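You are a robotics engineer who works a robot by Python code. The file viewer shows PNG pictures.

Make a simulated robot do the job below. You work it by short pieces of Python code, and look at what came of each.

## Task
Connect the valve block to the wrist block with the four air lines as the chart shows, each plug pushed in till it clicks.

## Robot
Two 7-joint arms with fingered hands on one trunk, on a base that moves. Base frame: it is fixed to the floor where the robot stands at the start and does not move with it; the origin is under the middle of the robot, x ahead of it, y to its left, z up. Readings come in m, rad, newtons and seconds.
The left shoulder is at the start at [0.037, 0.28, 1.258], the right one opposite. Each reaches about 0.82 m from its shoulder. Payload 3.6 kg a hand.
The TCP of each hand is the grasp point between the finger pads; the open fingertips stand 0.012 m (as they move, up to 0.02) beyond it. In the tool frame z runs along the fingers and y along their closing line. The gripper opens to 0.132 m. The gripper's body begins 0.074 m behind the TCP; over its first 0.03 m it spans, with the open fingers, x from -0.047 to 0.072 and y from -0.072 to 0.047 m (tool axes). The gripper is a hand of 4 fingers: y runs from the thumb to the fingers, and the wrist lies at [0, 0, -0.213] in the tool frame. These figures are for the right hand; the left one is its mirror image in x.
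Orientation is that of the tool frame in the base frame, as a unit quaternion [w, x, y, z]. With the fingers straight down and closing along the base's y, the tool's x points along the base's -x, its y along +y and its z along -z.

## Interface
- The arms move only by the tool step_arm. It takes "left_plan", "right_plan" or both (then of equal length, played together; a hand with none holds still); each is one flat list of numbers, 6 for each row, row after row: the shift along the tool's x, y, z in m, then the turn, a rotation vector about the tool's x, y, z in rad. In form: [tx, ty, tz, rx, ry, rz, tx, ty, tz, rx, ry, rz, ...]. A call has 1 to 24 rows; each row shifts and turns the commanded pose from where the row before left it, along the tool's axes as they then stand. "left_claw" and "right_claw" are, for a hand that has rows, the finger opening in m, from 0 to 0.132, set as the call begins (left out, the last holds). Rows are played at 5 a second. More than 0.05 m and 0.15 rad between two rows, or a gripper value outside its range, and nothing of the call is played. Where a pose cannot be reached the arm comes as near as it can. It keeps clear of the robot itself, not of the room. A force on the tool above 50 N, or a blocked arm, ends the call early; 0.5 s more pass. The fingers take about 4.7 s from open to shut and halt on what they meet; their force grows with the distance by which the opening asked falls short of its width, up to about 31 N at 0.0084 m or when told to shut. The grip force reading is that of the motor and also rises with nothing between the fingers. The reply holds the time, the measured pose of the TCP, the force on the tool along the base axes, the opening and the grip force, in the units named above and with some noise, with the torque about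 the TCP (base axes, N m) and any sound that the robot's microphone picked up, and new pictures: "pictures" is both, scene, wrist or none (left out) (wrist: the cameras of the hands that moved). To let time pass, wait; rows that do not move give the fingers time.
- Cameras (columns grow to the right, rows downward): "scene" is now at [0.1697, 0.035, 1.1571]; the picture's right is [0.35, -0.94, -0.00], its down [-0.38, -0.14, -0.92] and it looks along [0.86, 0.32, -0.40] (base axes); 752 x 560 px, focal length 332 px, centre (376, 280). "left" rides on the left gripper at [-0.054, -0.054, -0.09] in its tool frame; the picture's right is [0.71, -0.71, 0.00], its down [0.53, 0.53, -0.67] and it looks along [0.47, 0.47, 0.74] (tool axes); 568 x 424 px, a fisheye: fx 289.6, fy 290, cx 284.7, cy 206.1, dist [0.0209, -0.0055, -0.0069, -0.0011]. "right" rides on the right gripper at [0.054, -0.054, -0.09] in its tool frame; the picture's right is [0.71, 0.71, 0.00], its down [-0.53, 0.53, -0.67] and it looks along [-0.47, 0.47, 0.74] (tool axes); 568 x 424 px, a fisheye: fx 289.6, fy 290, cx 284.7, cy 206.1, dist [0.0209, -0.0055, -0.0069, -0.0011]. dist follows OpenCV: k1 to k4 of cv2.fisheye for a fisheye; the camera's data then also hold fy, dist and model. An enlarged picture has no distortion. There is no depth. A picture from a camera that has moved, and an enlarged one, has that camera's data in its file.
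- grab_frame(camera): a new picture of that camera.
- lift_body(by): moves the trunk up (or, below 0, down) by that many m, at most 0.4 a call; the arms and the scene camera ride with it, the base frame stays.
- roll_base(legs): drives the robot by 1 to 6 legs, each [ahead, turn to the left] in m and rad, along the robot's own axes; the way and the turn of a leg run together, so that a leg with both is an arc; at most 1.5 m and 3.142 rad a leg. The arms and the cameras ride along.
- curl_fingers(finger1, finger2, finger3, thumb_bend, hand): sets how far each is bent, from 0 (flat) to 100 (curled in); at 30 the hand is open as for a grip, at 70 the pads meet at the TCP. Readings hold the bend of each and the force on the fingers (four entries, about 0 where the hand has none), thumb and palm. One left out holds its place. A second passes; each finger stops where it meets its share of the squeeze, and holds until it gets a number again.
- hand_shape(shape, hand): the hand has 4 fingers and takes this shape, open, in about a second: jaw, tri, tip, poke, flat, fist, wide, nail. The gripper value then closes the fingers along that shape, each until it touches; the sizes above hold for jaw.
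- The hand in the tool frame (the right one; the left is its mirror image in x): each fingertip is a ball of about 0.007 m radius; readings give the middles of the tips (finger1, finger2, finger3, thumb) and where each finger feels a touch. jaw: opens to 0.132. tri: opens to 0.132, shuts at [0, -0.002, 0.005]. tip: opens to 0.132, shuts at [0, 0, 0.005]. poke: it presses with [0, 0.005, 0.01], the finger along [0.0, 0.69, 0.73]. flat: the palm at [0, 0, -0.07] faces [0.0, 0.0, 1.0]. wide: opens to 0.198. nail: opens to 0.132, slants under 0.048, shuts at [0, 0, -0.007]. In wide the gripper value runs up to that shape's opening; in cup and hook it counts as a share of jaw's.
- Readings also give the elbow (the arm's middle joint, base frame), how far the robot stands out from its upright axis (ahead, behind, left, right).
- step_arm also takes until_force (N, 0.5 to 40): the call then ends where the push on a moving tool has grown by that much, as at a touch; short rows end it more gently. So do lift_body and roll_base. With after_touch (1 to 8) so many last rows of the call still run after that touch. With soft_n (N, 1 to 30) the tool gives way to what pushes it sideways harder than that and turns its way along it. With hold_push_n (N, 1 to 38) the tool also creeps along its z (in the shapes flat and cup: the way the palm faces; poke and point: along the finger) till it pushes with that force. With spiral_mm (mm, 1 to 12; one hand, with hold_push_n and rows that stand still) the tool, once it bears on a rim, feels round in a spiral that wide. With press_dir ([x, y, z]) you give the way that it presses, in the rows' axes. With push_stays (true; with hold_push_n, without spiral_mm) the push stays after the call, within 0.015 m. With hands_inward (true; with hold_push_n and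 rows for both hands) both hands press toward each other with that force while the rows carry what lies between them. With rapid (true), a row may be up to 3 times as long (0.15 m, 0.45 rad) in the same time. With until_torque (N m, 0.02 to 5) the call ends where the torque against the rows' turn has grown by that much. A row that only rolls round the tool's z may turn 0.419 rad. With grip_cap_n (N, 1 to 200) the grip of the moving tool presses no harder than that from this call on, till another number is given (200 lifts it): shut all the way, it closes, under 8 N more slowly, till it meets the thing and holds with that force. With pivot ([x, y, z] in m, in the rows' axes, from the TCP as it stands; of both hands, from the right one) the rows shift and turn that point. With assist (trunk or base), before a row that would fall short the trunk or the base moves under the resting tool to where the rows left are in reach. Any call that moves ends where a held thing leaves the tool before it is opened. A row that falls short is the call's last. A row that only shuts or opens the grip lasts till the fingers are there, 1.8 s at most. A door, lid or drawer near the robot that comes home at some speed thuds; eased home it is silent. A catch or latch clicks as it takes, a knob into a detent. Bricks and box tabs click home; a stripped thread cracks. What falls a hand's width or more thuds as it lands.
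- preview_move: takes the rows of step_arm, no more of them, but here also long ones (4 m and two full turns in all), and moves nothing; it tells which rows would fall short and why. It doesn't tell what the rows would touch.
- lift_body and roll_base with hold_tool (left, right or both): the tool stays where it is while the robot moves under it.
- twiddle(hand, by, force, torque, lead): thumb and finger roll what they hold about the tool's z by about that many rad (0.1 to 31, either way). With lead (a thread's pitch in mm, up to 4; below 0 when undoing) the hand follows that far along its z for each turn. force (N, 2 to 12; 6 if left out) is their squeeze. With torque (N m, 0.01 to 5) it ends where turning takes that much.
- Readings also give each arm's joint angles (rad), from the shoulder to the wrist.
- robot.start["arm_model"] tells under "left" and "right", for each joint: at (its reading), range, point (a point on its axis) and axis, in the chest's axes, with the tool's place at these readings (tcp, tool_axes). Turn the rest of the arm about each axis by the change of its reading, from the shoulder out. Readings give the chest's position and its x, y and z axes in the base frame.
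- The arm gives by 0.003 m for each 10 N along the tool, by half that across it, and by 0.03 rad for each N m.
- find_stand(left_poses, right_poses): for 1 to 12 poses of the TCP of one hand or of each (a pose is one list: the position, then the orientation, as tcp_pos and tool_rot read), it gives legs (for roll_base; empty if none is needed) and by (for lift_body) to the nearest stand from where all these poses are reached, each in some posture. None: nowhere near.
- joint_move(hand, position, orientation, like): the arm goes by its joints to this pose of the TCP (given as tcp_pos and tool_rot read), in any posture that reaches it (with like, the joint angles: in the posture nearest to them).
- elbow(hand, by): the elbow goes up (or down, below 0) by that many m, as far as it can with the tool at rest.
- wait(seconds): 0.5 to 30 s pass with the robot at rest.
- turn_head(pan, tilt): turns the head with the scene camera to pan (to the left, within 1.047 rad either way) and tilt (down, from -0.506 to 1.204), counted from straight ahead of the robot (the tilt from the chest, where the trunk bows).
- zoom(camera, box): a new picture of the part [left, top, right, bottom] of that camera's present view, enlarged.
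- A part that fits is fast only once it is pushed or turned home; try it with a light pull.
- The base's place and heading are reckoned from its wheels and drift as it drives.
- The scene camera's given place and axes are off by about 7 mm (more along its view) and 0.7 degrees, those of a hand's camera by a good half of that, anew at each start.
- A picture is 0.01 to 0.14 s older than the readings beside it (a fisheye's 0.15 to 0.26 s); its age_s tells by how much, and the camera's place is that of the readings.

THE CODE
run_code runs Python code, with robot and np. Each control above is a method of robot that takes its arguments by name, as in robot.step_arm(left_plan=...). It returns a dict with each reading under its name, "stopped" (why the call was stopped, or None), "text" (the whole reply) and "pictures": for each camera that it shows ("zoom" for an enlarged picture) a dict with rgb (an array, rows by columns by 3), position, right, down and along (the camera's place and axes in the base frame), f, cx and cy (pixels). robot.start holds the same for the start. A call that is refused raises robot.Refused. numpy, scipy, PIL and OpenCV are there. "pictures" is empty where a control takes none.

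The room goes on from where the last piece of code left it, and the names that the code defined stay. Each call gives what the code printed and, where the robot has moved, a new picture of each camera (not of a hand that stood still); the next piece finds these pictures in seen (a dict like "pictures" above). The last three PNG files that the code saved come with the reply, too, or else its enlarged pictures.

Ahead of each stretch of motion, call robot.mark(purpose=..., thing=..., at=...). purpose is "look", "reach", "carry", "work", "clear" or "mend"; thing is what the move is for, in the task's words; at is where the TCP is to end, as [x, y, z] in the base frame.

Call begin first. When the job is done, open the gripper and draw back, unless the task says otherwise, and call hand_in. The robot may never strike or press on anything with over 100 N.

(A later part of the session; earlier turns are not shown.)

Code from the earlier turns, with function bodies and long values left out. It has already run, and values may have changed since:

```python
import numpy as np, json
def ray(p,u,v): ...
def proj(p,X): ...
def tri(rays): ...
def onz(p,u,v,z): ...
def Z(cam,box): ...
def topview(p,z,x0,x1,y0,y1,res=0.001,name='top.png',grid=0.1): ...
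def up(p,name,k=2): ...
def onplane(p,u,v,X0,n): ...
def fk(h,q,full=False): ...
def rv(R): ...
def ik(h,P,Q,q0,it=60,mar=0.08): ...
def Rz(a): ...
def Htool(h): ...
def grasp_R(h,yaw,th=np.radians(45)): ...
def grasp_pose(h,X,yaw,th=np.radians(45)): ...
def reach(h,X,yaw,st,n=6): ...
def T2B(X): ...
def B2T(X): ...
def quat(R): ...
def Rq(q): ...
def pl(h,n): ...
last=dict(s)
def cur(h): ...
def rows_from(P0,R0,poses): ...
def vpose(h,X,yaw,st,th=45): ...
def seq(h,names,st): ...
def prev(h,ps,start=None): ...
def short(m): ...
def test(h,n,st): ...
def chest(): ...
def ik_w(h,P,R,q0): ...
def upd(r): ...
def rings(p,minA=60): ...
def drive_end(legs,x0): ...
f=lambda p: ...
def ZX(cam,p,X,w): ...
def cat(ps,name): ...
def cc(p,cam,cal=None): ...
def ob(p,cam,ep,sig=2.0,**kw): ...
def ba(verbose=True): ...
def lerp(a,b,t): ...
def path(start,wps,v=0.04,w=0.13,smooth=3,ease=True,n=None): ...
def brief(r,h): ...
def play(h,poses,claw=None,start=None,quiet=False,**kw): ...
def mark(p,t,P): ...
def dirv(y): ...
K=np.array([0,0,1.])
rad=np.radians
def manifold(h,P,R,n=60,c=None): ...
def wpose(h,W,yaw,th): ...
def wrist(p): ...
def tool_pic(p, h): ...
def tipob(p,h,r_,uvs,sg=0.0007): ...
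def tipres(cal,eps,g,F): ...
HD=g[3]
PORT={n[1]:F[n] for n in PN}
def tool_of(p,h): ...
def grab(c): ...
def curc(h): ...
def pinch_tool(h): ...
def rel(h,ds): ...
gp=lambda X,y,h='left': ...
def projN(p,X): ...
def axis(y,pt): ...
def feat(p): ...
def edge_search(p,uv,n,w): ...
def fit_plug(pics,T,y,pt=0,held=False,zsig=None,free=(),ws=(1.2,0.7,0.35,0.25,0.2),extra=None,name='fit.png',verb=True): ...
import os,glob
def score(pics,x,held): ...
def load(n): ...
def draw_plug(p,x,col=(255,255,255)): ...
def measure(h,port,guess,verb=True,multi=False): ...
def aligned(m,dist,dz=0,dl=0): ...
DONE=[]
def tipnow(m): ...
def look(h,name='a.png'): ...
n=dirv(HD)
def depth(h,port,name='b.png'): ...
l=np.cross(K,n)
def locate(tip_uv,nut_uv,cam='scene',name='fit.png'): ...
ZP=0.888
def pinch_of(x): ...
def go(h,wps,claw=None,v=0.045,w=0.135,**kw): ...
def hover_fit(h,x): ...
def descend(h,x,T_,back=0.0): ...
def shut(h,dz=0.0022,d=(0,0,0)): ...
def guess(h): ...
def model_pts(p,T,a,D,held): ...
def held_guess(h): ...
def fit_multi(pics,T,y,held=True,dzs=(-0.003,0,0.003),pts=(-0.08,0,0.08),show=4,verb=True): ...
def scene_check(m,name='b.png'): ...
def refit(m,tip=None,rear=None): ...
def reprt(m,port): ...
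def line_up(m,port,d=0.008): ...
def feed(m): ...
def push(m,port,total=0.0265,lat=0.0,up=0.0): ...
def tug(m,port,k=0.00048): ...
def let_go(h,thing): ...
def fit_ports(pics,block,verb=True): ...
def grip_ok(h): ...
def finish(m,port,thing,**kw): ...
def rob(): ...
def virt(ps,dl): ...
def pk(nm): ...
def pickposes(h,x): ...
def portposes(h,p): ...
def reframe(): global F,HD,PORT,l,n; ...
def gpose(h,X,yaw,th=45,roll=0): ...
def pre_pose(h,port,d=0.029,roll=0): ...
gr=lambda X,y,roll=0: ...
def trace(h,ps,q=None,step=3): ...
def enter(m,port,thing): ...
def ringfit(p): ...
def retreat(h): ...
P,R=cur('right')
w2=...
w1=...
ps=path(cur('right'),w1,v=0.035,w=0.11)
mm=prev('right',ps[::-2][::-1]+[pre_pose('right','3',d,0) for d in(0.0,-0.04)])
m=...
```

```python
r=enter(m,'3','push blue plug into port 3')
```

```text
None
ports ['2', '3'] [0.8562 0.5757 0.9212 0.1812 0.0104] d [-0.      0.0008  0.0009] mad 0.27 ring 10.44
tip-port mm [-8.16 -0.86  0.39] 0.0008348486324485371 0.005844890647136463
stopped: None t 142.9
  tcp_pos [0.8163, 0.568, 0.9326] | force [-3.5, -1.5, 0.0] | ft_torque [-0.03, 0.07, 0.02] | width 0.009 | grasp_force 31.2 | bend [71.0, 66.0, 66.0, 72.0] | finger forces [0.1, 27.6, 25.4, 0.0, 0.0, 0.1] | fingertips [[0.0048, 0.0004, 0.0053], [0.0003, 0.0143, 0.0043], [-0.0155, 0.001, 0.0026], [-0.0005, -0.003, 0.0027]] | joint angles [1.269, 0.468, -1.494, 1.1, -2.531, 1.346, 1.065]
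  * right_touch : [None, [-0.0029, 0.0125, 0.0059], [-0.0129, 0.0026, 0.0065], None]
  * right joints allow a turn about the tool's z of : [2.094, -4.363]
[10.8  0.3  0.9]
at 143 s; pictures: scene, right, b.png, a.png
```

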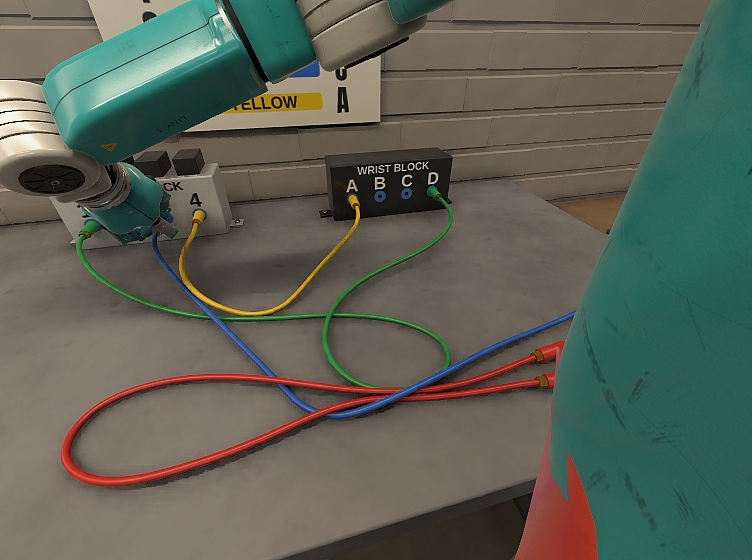

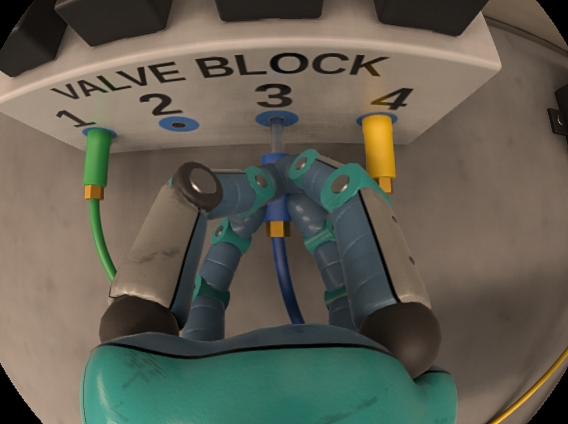

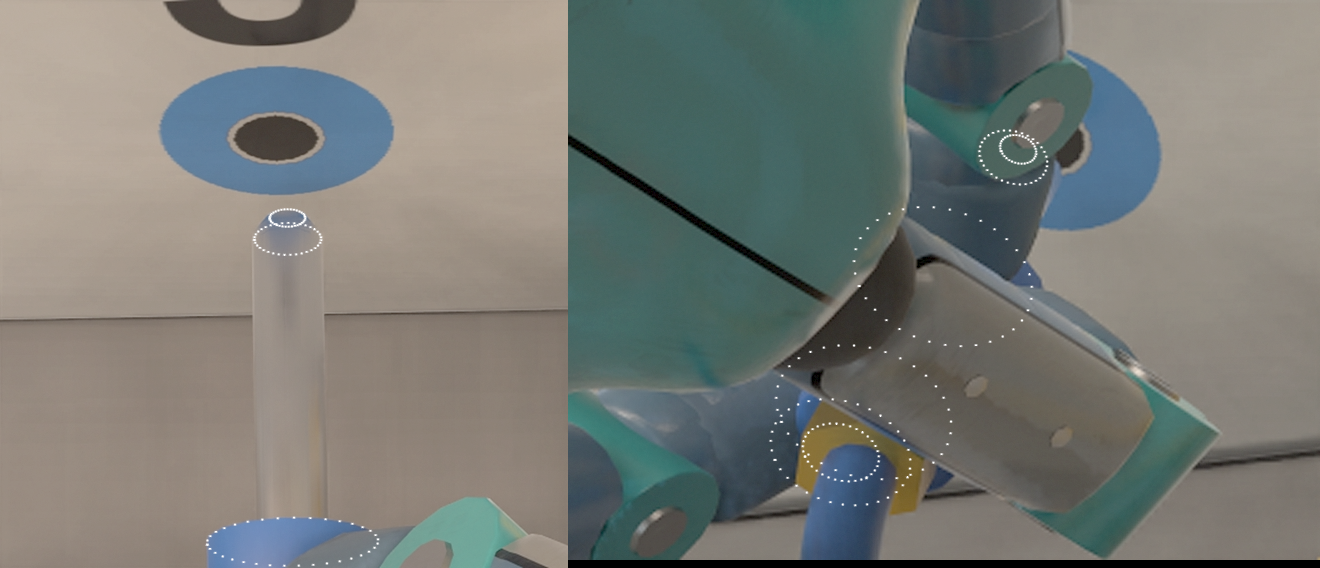

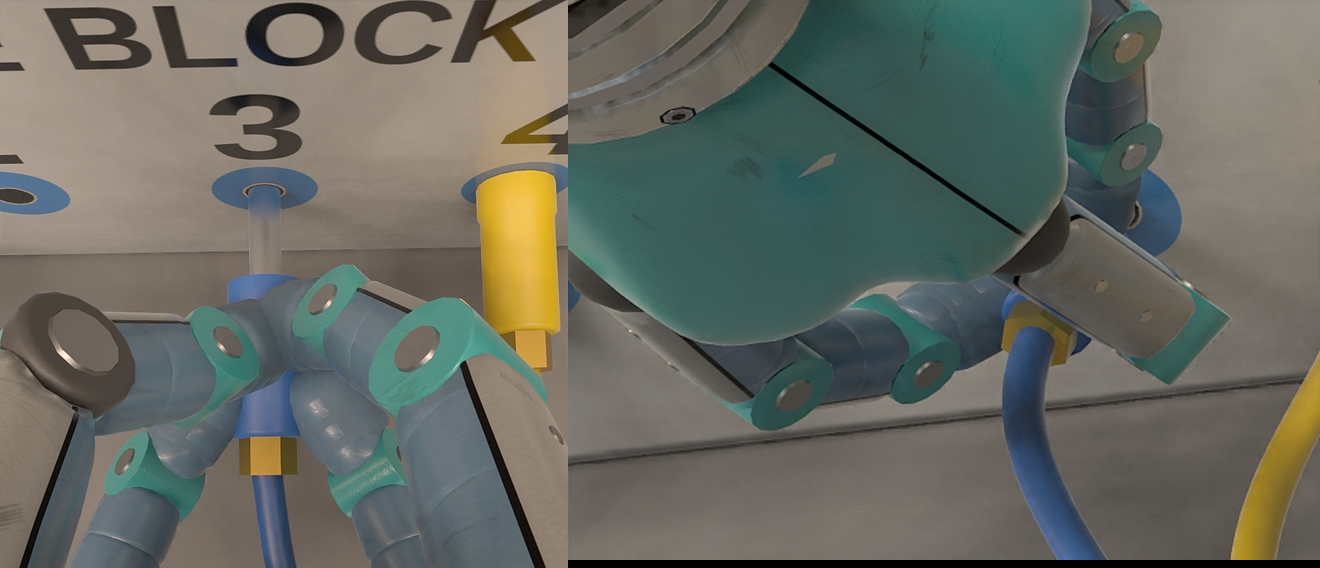

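```python
print(finish(m,'3','blue plug in port 3',lat=-0.0015));look('right');
```

```text
stopped: None t 145.8
  tcp_pos [0.8355, 0.5718, 0.9345] | force [-13.1, -3.6, -0.8] | ft_torque [-0.04, 0.12, 0.01] | width 0.009 | grasp_force 31.4 | bend [71.0, 66.0, 66.0, 71.0] | finger forces [0.0, 31.3, 28.8, 0.0, 0.0, 0.0] | fingertips [[0.0048, 0.0004, 0.0053], [0.0003, 0.0143, 0.0043], [-0.0155, 0.001, 0.0026], [0.0002, -0.0026, 0.0016]] | joint angles [1.271, 0.459, -1.487, 1.012, -2.512, 1.279, 1.007]
  * right_touch : [None, [-0.0029, 0.0124, 0.0073], [-0.013, 0.0028, 0.0073], None]
  * right joints allow a turn about the tool's z of : [2.094, -4.189]
  * heard : snap
[28.3  0.2 -0.9]
stopped: None t 147.1
  tcp_pos [0.8344, 0.5708, 0.9326] | force [2.2, 4.4, -0.7] | ft_torque [0.09, -0.08, 0.07] | width 0.0089 | grasp_force 30.7 | bend [71.0, 66.0, 66.0, 71.0] | finger forces [0.0, 33.3, 31.3, 0.0, 0.0, 0.1] | fingertips [[0.0048, 0.0004, 0.0053], [0.0003, 0.0143, 0.0043], [-0.0149, 0.0009, 0.0041], [0.0002, -0.0026, 0.0016]] | joint angles [1.269, 0.466, -1.492, 1.038, -2.531, 1.297, 1.031]
  * right_mean force : [2.39, 3.85, -0.42]
  * right_touch : [None, [-0.0032, 0.0121, 0.0071], [-0.0128, 0.0029, 0.0072], None]
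  * right joints allow a turn about the tool's z of : [2.094, -4.363]
pull 3.0474411784062516 moved -0.0012628469767829258
False
at 147 s; pictures: scene, right, b.png, a.png
```

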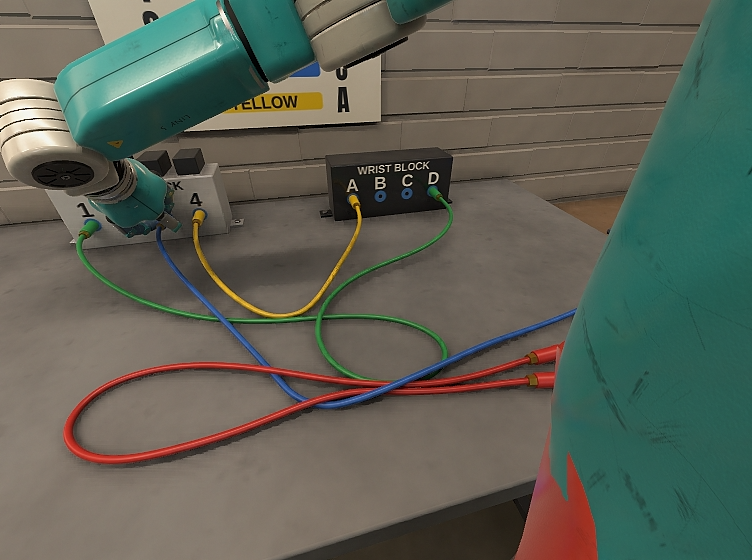

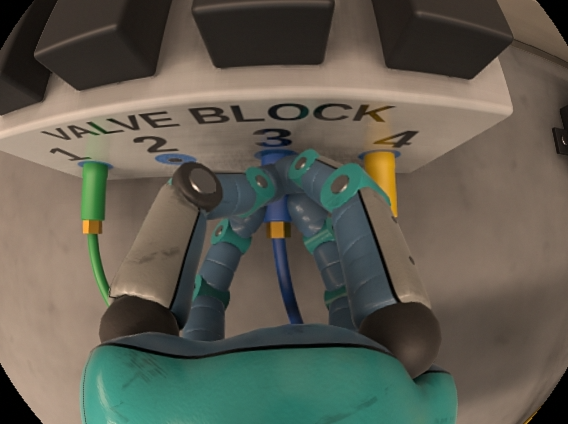

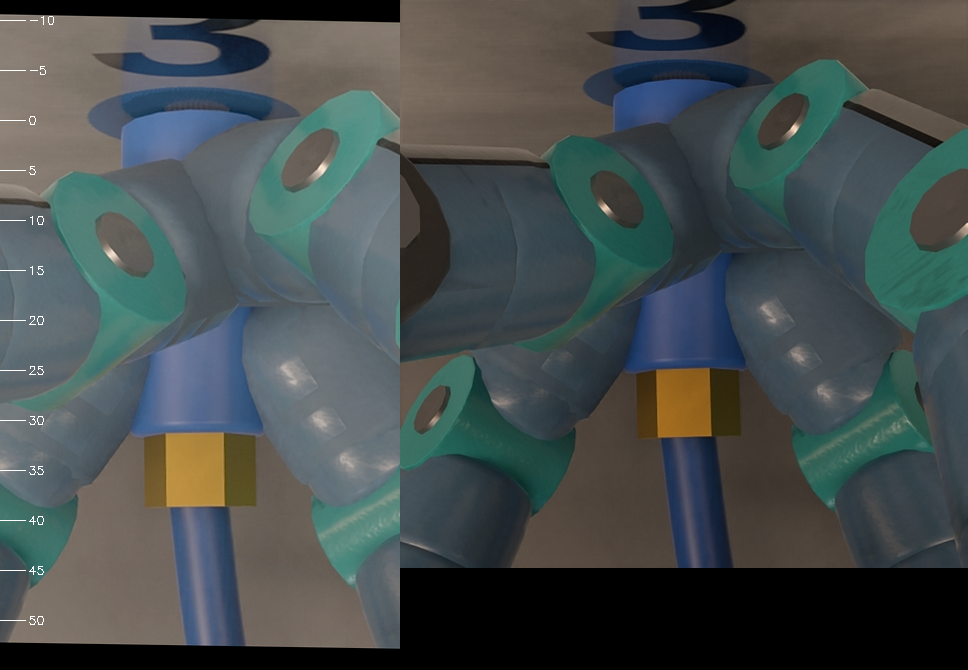

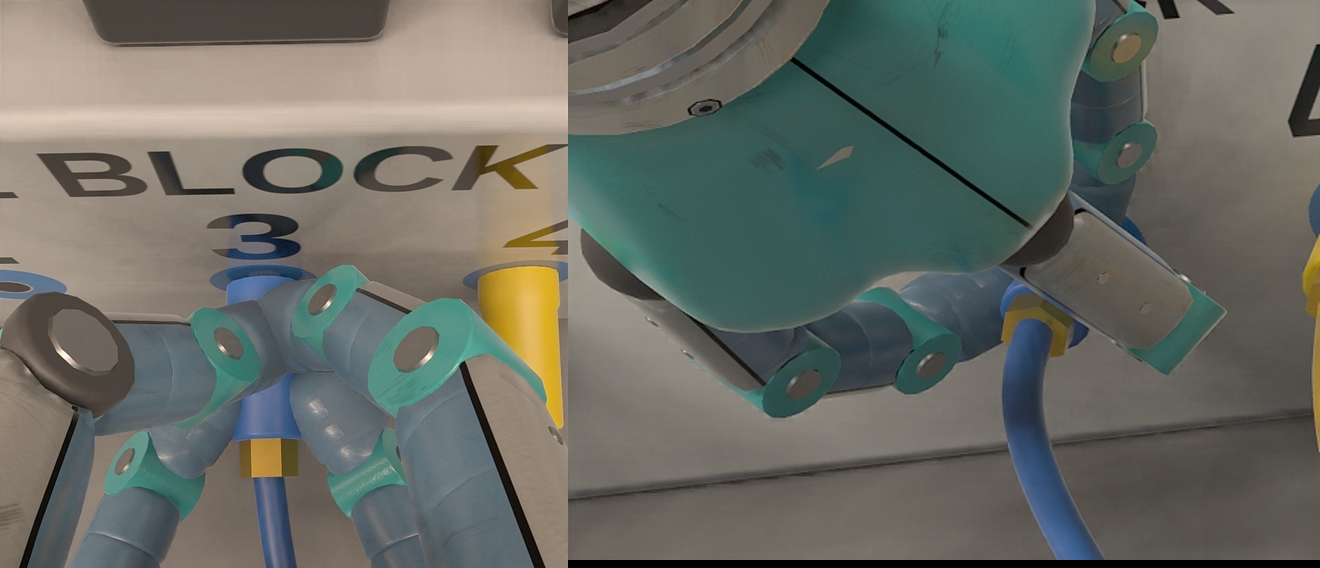

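```python
f_=sorted(glob.glob('pics/*zoom.png'));ids=[int(os.path.basename(x).split('_')[0]) for x in f_];ids.sort();print(ids[-6:])
br=lambda p:np.clip(255*(p['rgb']/255.)**0.7,0,255).astype('u1')
cat([br(load(ids[-4])),br(load(ids[-3]))],'a.png')
W=cc(grab('right'),'right');cat([br(ZX('right',W,PORT[k]-0.015*n,90)) for k in '134'],'b.png')
```

```text
[467, 469, 474, 477, 478, 480]
at 147 s; pictures: a.png, b.png
```

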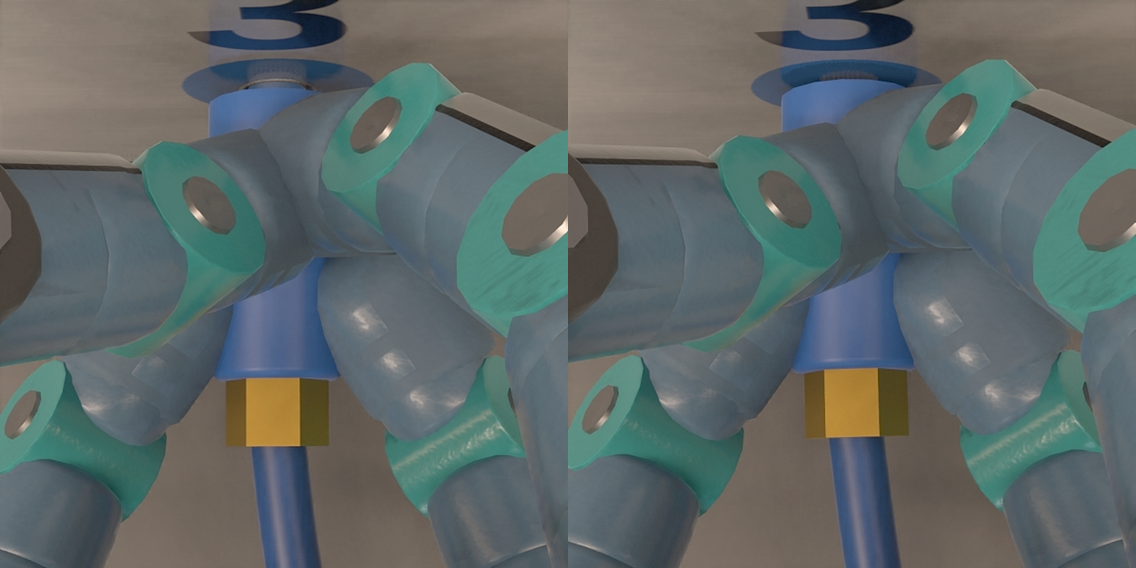

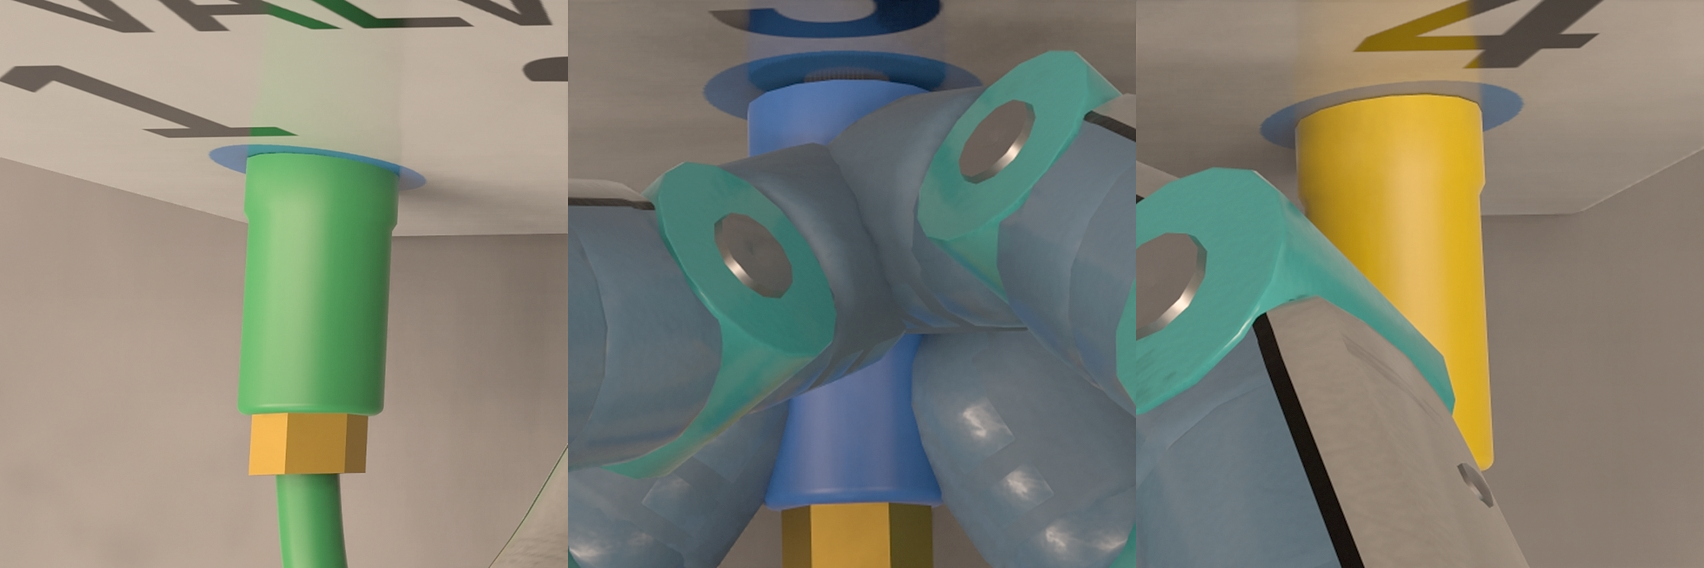

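```python
r=play('right',rel('right',[n*d/1000+l*0.0005 for d in(4,8,11,13,14.5,14.5,14.5)]),until_force=30)
W=cc(grab('right'),'right');a=br(ZX('right',W,PORT['3']-0.015*n,90))
ok=tug(m,'3',k=0.00066)
W=cc(grab('right'),'right');cat([a,br(ZX('right',W,PORT['3']-0.015*n,90))],'a.png');print(ok)
```

```text
stopped: None t 148.7
  tcp_pos [0.8368, 0.571, 0.9331] | force [-16.7, -6.7, 0.9] | ft_torque [-0.07, 0.11, -0.08] | width 0.009 | grasp_force 31.0 | bend [71.0, 66.0, 66.0, 71.0] | finger forces [0.1, 30.6, 28.5, 0.1, 0.1, 0.0] | fingertips [[0.0048, 0.0004, 0.0053], [0.0003, 0.0143, 0.0043], [-0.015, 0.0004, 0.0028], [0.0002, -0.0026, 0.0016]] | joint angles [1.271, 0.452, -1.487, 0.993, -2.51, 1.272, 0.998]
  * right_mean force : [-16.53, -7.27, 1.48]
  * right_touch : [None, [-0.0035, 0.0124, 0.0064], [-0.0131, 0.0032, 0.0072], None]
  * right joints allow a turn about the tool's z of : [2.094, -4.189]
stopped: None t 150.0
  tcp_pos [0.8365, 0.5715, 0.9327] | force [4.3, 3.5, 0.8] | ft_torque [0.05, -0.11, 0.04] | width 0.0089 | grasp_force 30.5 | bend [71.0, 66.0, 66.0, 71.0] | finger forces [0.0, 33.6, 31.1, 0.0, 0.0, 0.0] | fingertips [[0.0048, 0.0004, 0.0053], [0.0003, 0.0143, 0.0043], [-0.0146, 0.0002, 0.0044], [0.0002, -0.0026, 0.0016]] | joint angles [1.269, 0.461, -1.494, 1.028, -2.532, 1.295, 1.03]
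  * right_mean force : [5.25, 3.72, 0.33]
  * right_touch : [None, [-0.0029, 0.0119, 0.0073], [-0.0126, 0.0031, 0.0071], None]
  * right joints allow a turn about the tool's z of : [2.094, -4.363]
pull 5.836660017587492 moved -0.00020453408877751011
True
at 150 s; pictures: scene, b.png, a.png
```

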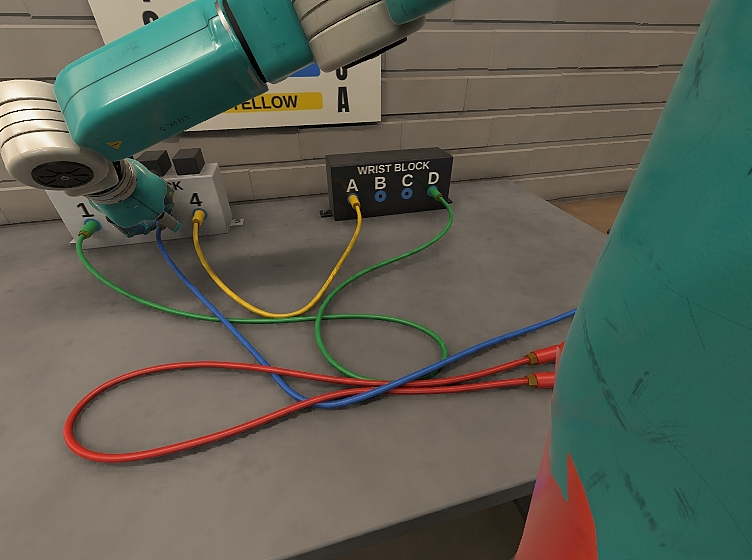

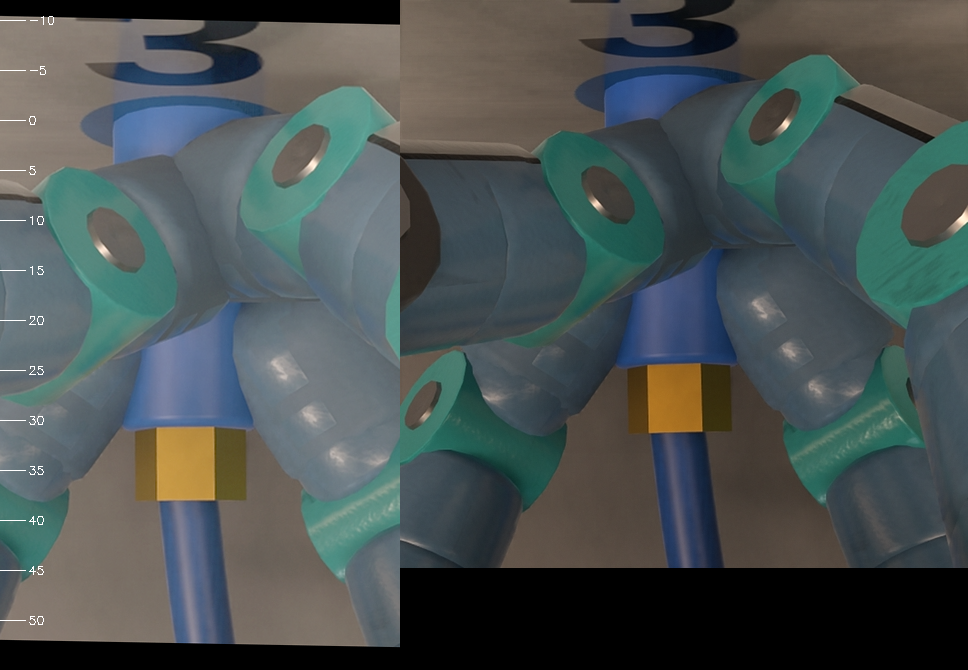

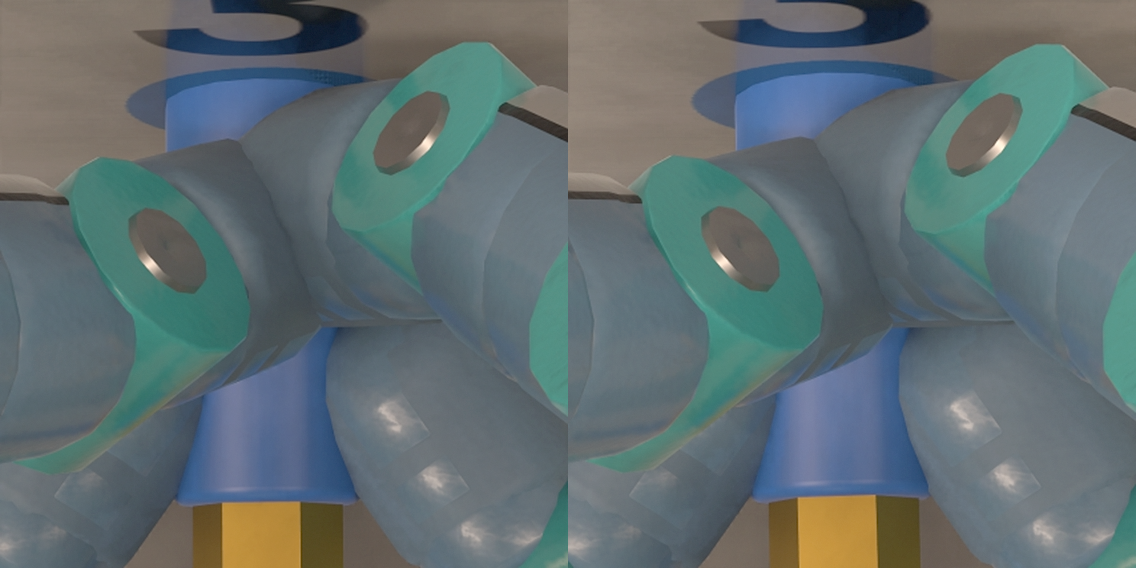

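```python
let_go('right','blue plug in port 3');DONE.append('3')
c,hd=rob()
park=gpose('right',c+Rz(hd)@np.array([0.53,-0.30,1.02]),hd+rad(-20),38)
r=go('right',retreat('right')+[park],claw=0.040)
topview(cc(grab('scene'),'scene'),0.886,0.4,1.0,-0.15,0.75);
```

```text
stopped: None t 151.2
  tcp_pos [0.8329, 0.5714, 0.9331] | force [0.8, 0.1, 0.3] | ft_torque [-0.01, 0.02, -0.02] | width 0.0 | grasp_force 0.1 | bend [68.0, 59.0, 59.0, 69.0] | finger forces [0.0, 0.0, 0.0, 0.1, 0.0, 0.0] | fingertips [[0.0094, 0.0, 0.0064], [0.0002, 0.0253, 0.0053], [-0.0258, 0.0003, 0.0042], [-0.0004, -0.0084, 0.005]] | joint angles [1.269, 0.461, -1.492, 1.035, -2.527, 1.3, 1.031]
  * right_mean force : [1.6, 0.86, 0.43]
6 rows None
stopped: None t 152.8
  tcp_pos [0.7891, 0.4368, 1.0316] | force [-0.1, -0.7, 0.3] | ft_torque [0.01, -0.02, -0.04] | width 0.04 | grasp_force 0.0 | bend [58.0, 58.0, 58.0, 58.0] | finger forces [0.0, 0.1, 0.0, 0.0, 0.0, 0.0] | fingertips [[0.0262, 0.0003, 0.0047], [-0.0006, 0.0265, 0.0047], [-0.0274, -0.0002, 0.005], [0.0002, -0.0265, 0.0052]] | joint angles [1.29, 1.127, -1.388, 1.995, -2.318, 1.346, 0.857]
  * right joints allow a turn about the tool's z of : [2.793, -4.363]
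at 153 s; pictures: scene, right, top.png
```

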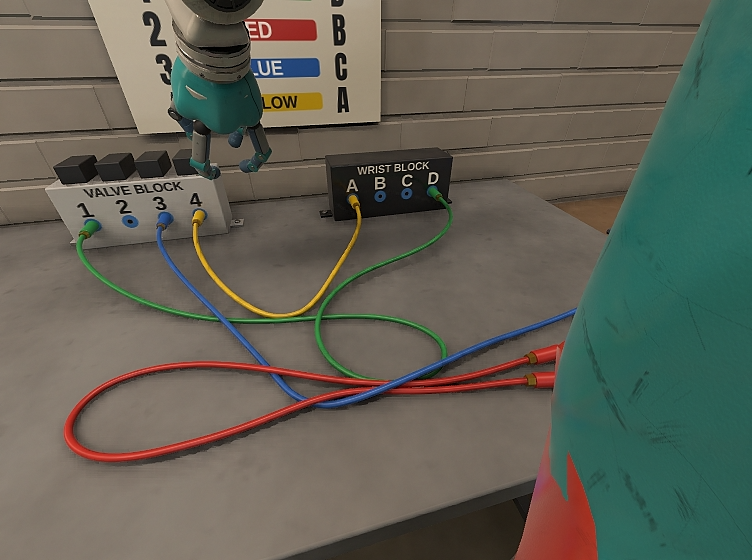

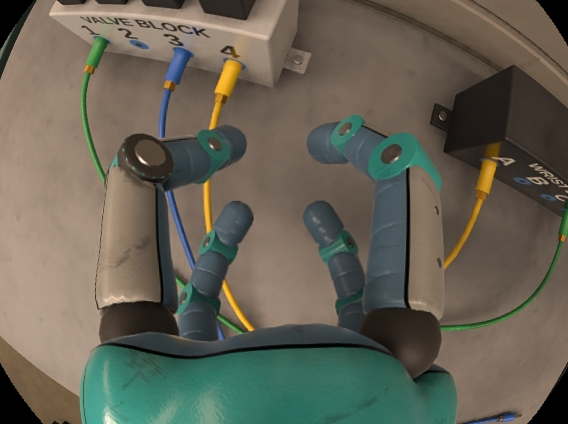

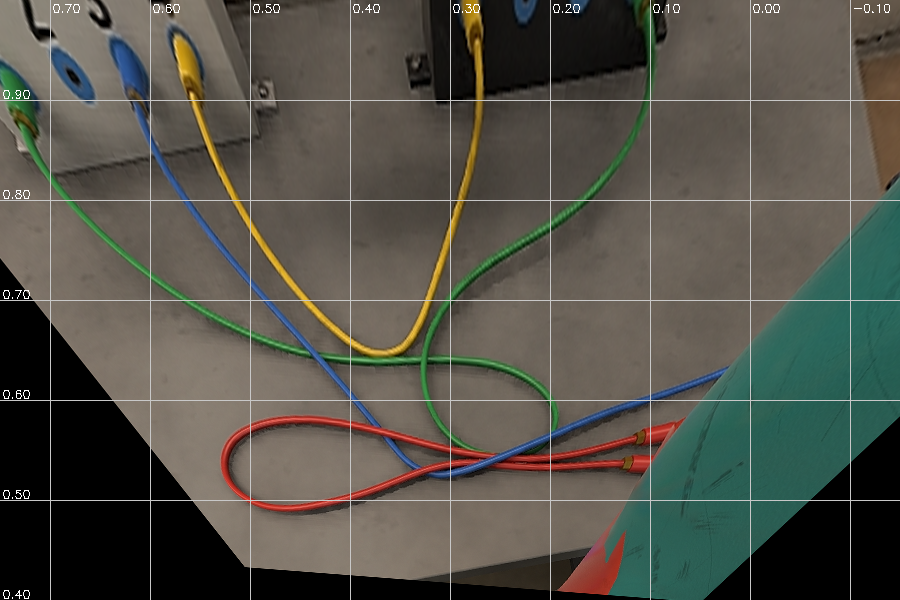

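```python
xBn=np.array([0.662,-0.10,ZP,rad(-70),0]);xRf=np.array([0.59,0.06,ZP,rad(-85),0]);xRn=np.array([0.55,0.08,ZP,rad(-100),0])
gl=lambda X,y,th=45:gpose('left',X,rad(y),th)
for T in(-4,2,8):
    dl=HD+rad(T)-hd
    a=pickposes('right',xBn)+[gr((0.76,0.03,0.95),-25)]+portposes('right','C')+[gr((0.7,0.08,0.97),-50)]+pickposes('right',xRn)+[gr((0.7,0.12,0.96),-40)]+portposes('right','B')
    b=[gl((0.68,0.3,0.99),-45)]+pickposes('left',xRf)+[gl((0.72,0.3,0.99),-30)]+portposes('left','2')
    print(T,'R',prev('right',virt(a,dl)),'\n   L',prev('left',virt(b,dl)))
```

```text
-4 R None 
   L None
2 R None 
   L None
8 R None 
   L None
at 153 s; pictures: scene
```

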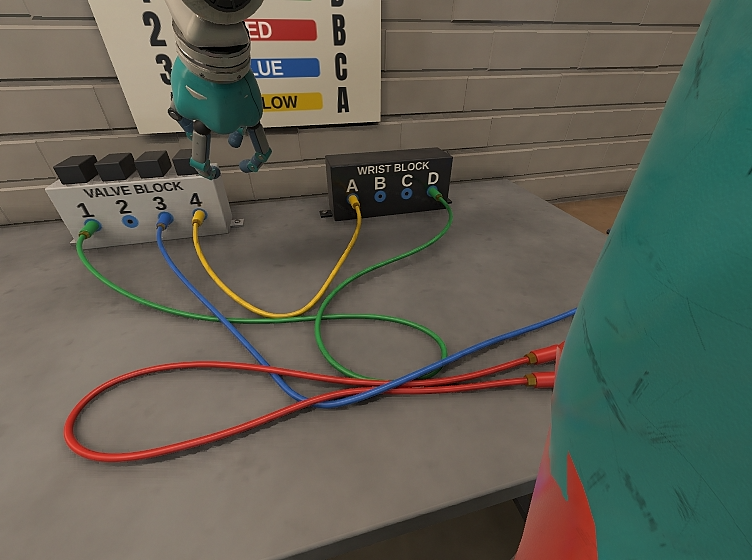

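```python
mark('reach','second blue air line plug',pickposes('right',xBn)[1][0])
r=upd(robot.roll_base(legs=[[0,float(HD+rad(2)-hd)]]));print(r['stopped'],r['robot x, y, heading'])
r=upd(robot.turn_head(pan=-0.25,tilt=0.62));print(r['stopped'],r['head pan, tilt'])
mvx=reframe()
topview(cc(grab('scene'),'scene'),0.886,0.4,1.0,-0.15,0.75);
```

```text
None [0.2055, 0.2555, 0.214]
None [-0.25, 0.618]
['2', 'B', 'C'] shift [ 0.0012 -0.0059 -0.0088 -0.0006] res [-0.1 -0.  -0.  -0.   0.1 -0.1 -0.6 -0.4]
at 157 s; pictures: scene, right, left, top.png
```

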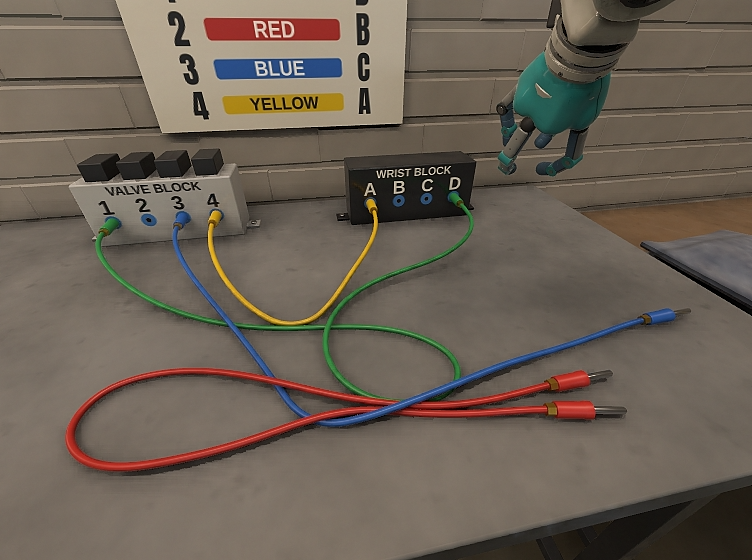

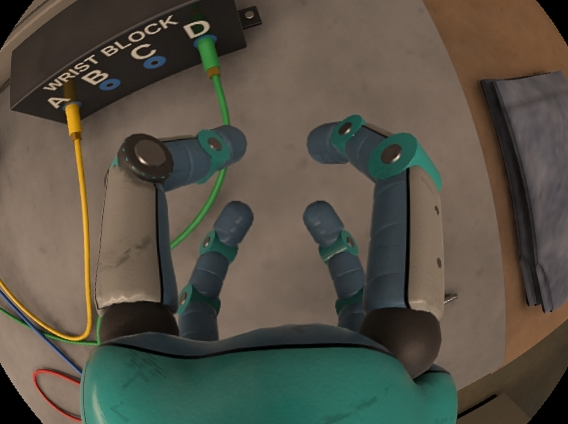

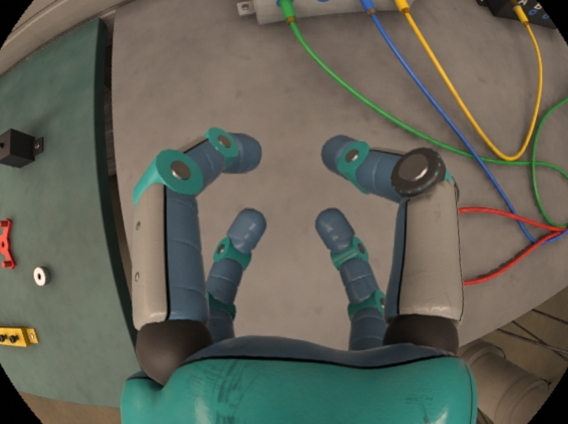

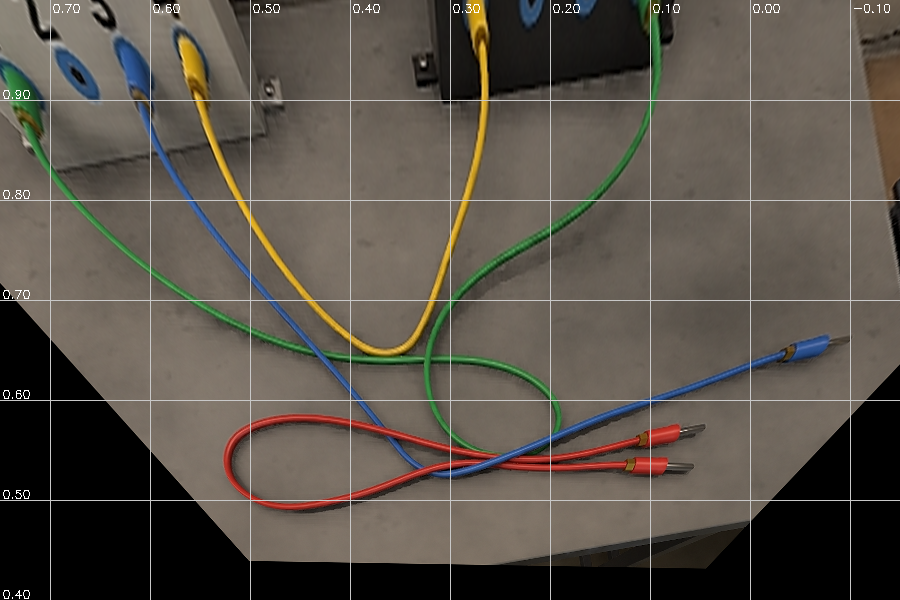

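```python
xb=locate((690,311),(645,320));X=pinch_of(xb);y=xb[3]
mark('reach','second blue air line plug',grasp_pose('right',X,y)[0])
r=go('right',[grasp_pose('right',X+[0.025,0.02,0.06],y+0.15),grasp_pose('right',X+0.03*K,y)],claw=0.040,w=0.12)
if r: print(cur('right')[0]-grasp_pose('right',X+0.03*K,y)[0]);xb,T_=hover_fit('right',xb)
```

```text
{'stem': (17, -0.6), 'tip': (7, -0.5), 'front': (13, 0.3), 'rear': (7, 0.2), 'nut': (5, -0.1), 'collar': (6, 0.0), 'body': (14, -0.1)}
plug [ 0.6572 -0.095   0.8888 -1.3535  0.0183] yaw deg -77.54761660122561
12 rows None
stopped: None t 160.0
  tcp_pos [0.6463, -0.0498, 0.9317] | force [-0.7, -0.1, 0.0] | ft_torque [-0.03, -0.02, -0.01] | width 0.04 | grasp_force 0.0 | bend [58.0, 58.0, 58.0, 58.0] | finger forces [0.0, 0.0, 0.0, 0.0, 0.1, 0.0] | fingertips [[0.0262, 0.0003, 0.0047], [-0.0006, 0.0265, 0.0047], [-0.0274, -0.0002, 0.005], [0.0002, -0.0265, 0.0052]] | joint angles [1.295, 1.009, -1.789, 2.023, -2.037, 1.791, 2.178]
  * right joints allow a turn about the tool's z of : [0.873, -5.236]
[-0.0011  0.0006  0.0003]
   {'stem': (17, -0.7), 'tip': (7, -0.0), 'front': (13, -0.0), 'rear': (9, -0.3), 'nut': (5, 0.5), 'collar': (6, 0.2), 'body': (14, 0.0)}
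plug [ 0.6582 -0.0961  0.8881 -1.355   0.0052] moved by [ 0.0009 -0.0011 -0.0007 -0.0016]
at 160 s; pictures: scene, right, fit.png
```

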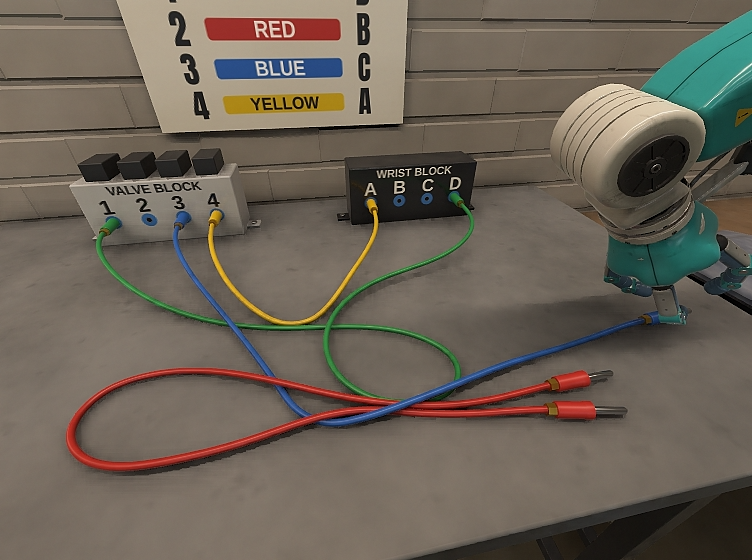

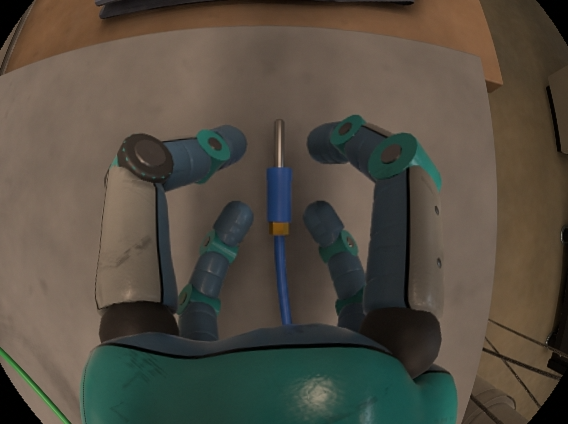

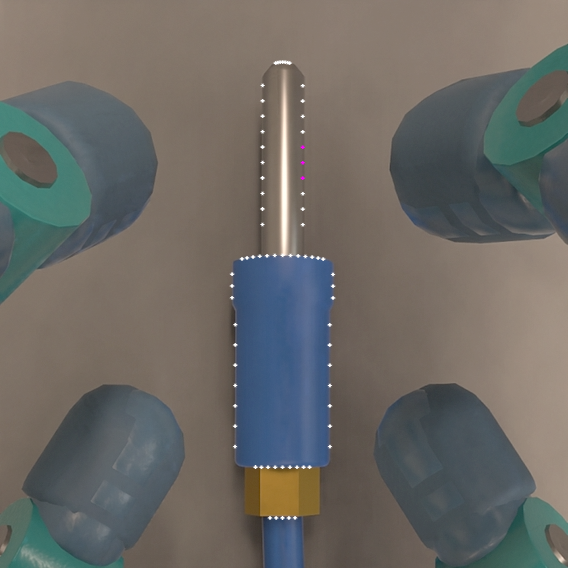

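```python
r=descend('right',xb,T_,back=0.002)
```

```text
stopped: stopped in row 9 (right hand): the force on the tool changed by as much as was asked; the commanded pose now lies on the row's line, as far along as the tool got t 162.6
  tcp_pos [0.6491, -0.0509, 0.9022] | force [0.1, -0.5, 0.4] | ft_torque [0.02, 0.02, -0.03] | width 0.032 | grasp_force 0.0 | bend [61.0, 61.0, 61.0, 60.0] | finger forces [0.0, 0.7, 0.7, 0.1, 0.0, 0.0] | fingertips [[0.0223, -0.0002, 0.0052], [0.0, 0.0218, 0.0054], [-0.0224, -0.0002, 0.0052], [0.0004, -0.0216, 0.0052]] | joint angles [1.243, 0.962, -1.805, 1.951, -2.082, 1.754, 2.178]
  * right_touch : [None, [-0.0043, 0.0268, 0.0089], [-0.0266, 0.0043, 0.0098], None]
  * right joints allow a turn about the tool's z of : [0.873, -5.236]
  * stopped in row 9 (right hand) : the force on the tool changed by as much as was asked; the commanded pose now lies on the row's line, as far along as the tool got
tool-goal mm [0.6 1.8 1.8]
at 163 s; pictures: scene, right, a.png
```

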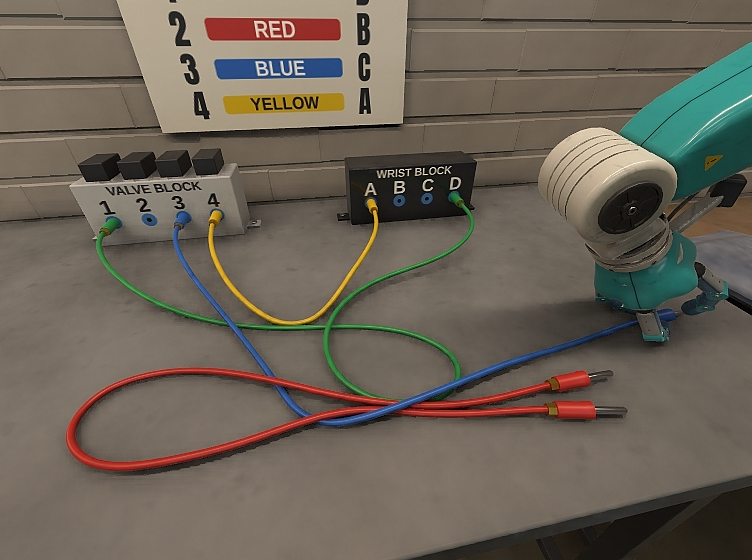

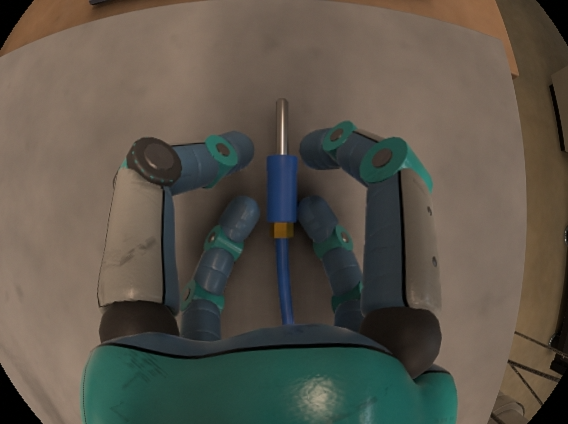

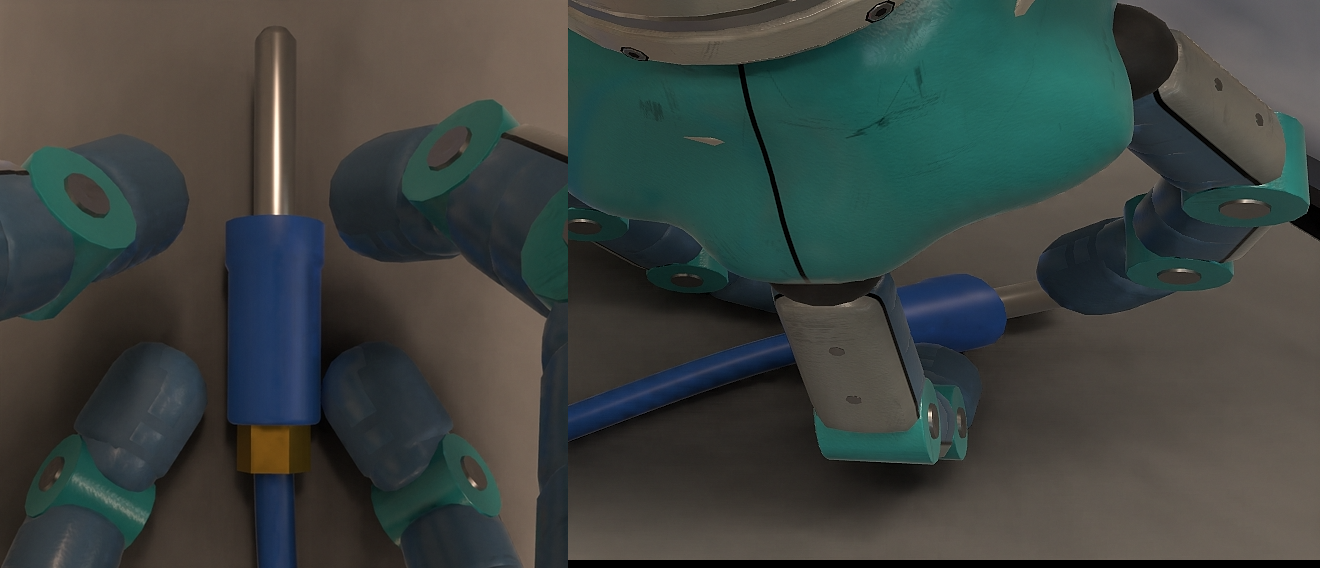

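```python
def grip_ok(h):
    f=last[h+'_finger forces'];t_=np.array(last[h+'_fingertips']);rr=(abs(t_[1,1])+abs(t_[2,0]))/2
    return min(f[1],f[2])>9 and max(f[0],f[3])<2 and 0.0125<rr<0.019
r=shut('right',0.0024)
def carryC():
    global m
    mark('carry','second blue plug to wrist block port C',pre_pose('right','C',-0.03)[0]);P,R=cur('right')
    r=go('right',[(P+0.04*K,R),gr((0.725,0.005,0.965),-45),gr((0.80,0.09,0.965),-10),gr((0.832,0.15,0.945),8),pre_pose('right','C',0.030)],v=0.03,w=0.11,claw=0.0)
    if r and not r['stopped']: m=measure('right','C',held_guess('right'),multi=True);scene_check(m)
if grip_ok('right'): carryC()
```

```text
stopped: None t 164.5
  tcp_pos [0.6476, -0.0516, 0.9014] | force [-0.4, 0.2, 3.5] | ft_torque [-0.04, -0.02, 0.05] | width 0.0082 | grasp_force 30.6 | bend [71.0, 66.0, 67.0, 74.0] | finger forces [0.0, 28.2, 27.5, 0.0, 0.0, 0.1] | fingertips [[0.0066, 0.0, 0.0045], [0.0, 0.0144, 0.0037], [-0.0135, 0.0009, 0.005], [-0.0002, -0.0014, 0.0017]] | joint angles [1.241, 0.96, -1.806, 1.95, -2.086, 1.754, 2.18]
  * right_mean force : [0.1, 0.09, 1.57]
  * right_touch : [None, [-0.0028, 0.0149, 0.0074], [-0.0116, 0.0037, 0.0072], None]
  * right joints allow a turn about the tool's z of : [0.873, -5.236]
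[ 0.6479 -0.0514  0.9025]
17 rows None
stopped: None t 168.3
  tcp_pos [0.8535, 0.1641, 0.9355] | force [-0.1, 0.6, -1.4] | ft_torque [0.0, -0.02, -0.02] | width 0.0075 | grasp_force 21.6 | bend [70.0, 66.0, 67.0, 74.0] | finger forces [0.1, 22.2, 21.7, 0.0, 0.0, 0.0] | fingertips [[0.0066, 0.0, 0.0045], [0.0, 0.0144, 0.0037], [-0.0135, 0.0009, 0.005], [-0.0002, -0.0014, 0.0017]] | joint angles [1.421, 0.815, -1.874, 1.641, -2.704, 0.878, 1.105]
  * right_touch : [None, [-0.0035, 0.0145, 0.0066], [-0.0118, 0.0025, 0.0072], None]
  * right joints allow a turn about the tool's z of : [2.618, -4.712]
    cand 66.6 [0.9003 0.1704 0.9243 0.1429 0.0061]
    cand 65.9 [0.9004 0.1705 0.924  0.1463 0.0083]
    cand 56.3 [0.9007 0.1704 0.9237 0.1335 0.086 ]
   {'stem': (20, 0.2), 'tip': (7, 0.0), 'front': (12, -0.2), 'rear': (9, -0.0), 'nut': (5, 0.2), 'body': (0, 1.0), 'collar': (5, 0.1)}
   {'stem': (16, 0.3), 'tip': (7, 0.3), 'front': (11, -0.3), 'rear': (0, -0.0), 'nut': (0, -0.1), 'body': (0, 0.3), 'collar': (5, 0.1)}
   {'stem': (0, -0.1), 'tip': (0, 0.0), 'front': (11, -0.0), 'rear': (8, -0.8), 'nut': (5, 0.4), 'body': (1, -0.2), 'collar': (5, 0.1)}
ports ['B', 'C'] [0.9264 0.1753 0.9207 0.1697 0.0105] d [-0.0014 -0.0003  0.0005] mad 0.27 ring 10.503
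tip-port mm [-26.45  -0.35   3.31] yaw -0.0358 pitch 0.0114  in tool [ 0.0231 -0.0025  0.0445] [ 0.6695 -0.0343  0.742 ]
at 168 s; pictures: scene, right, a.png, fit.png, b.png
```

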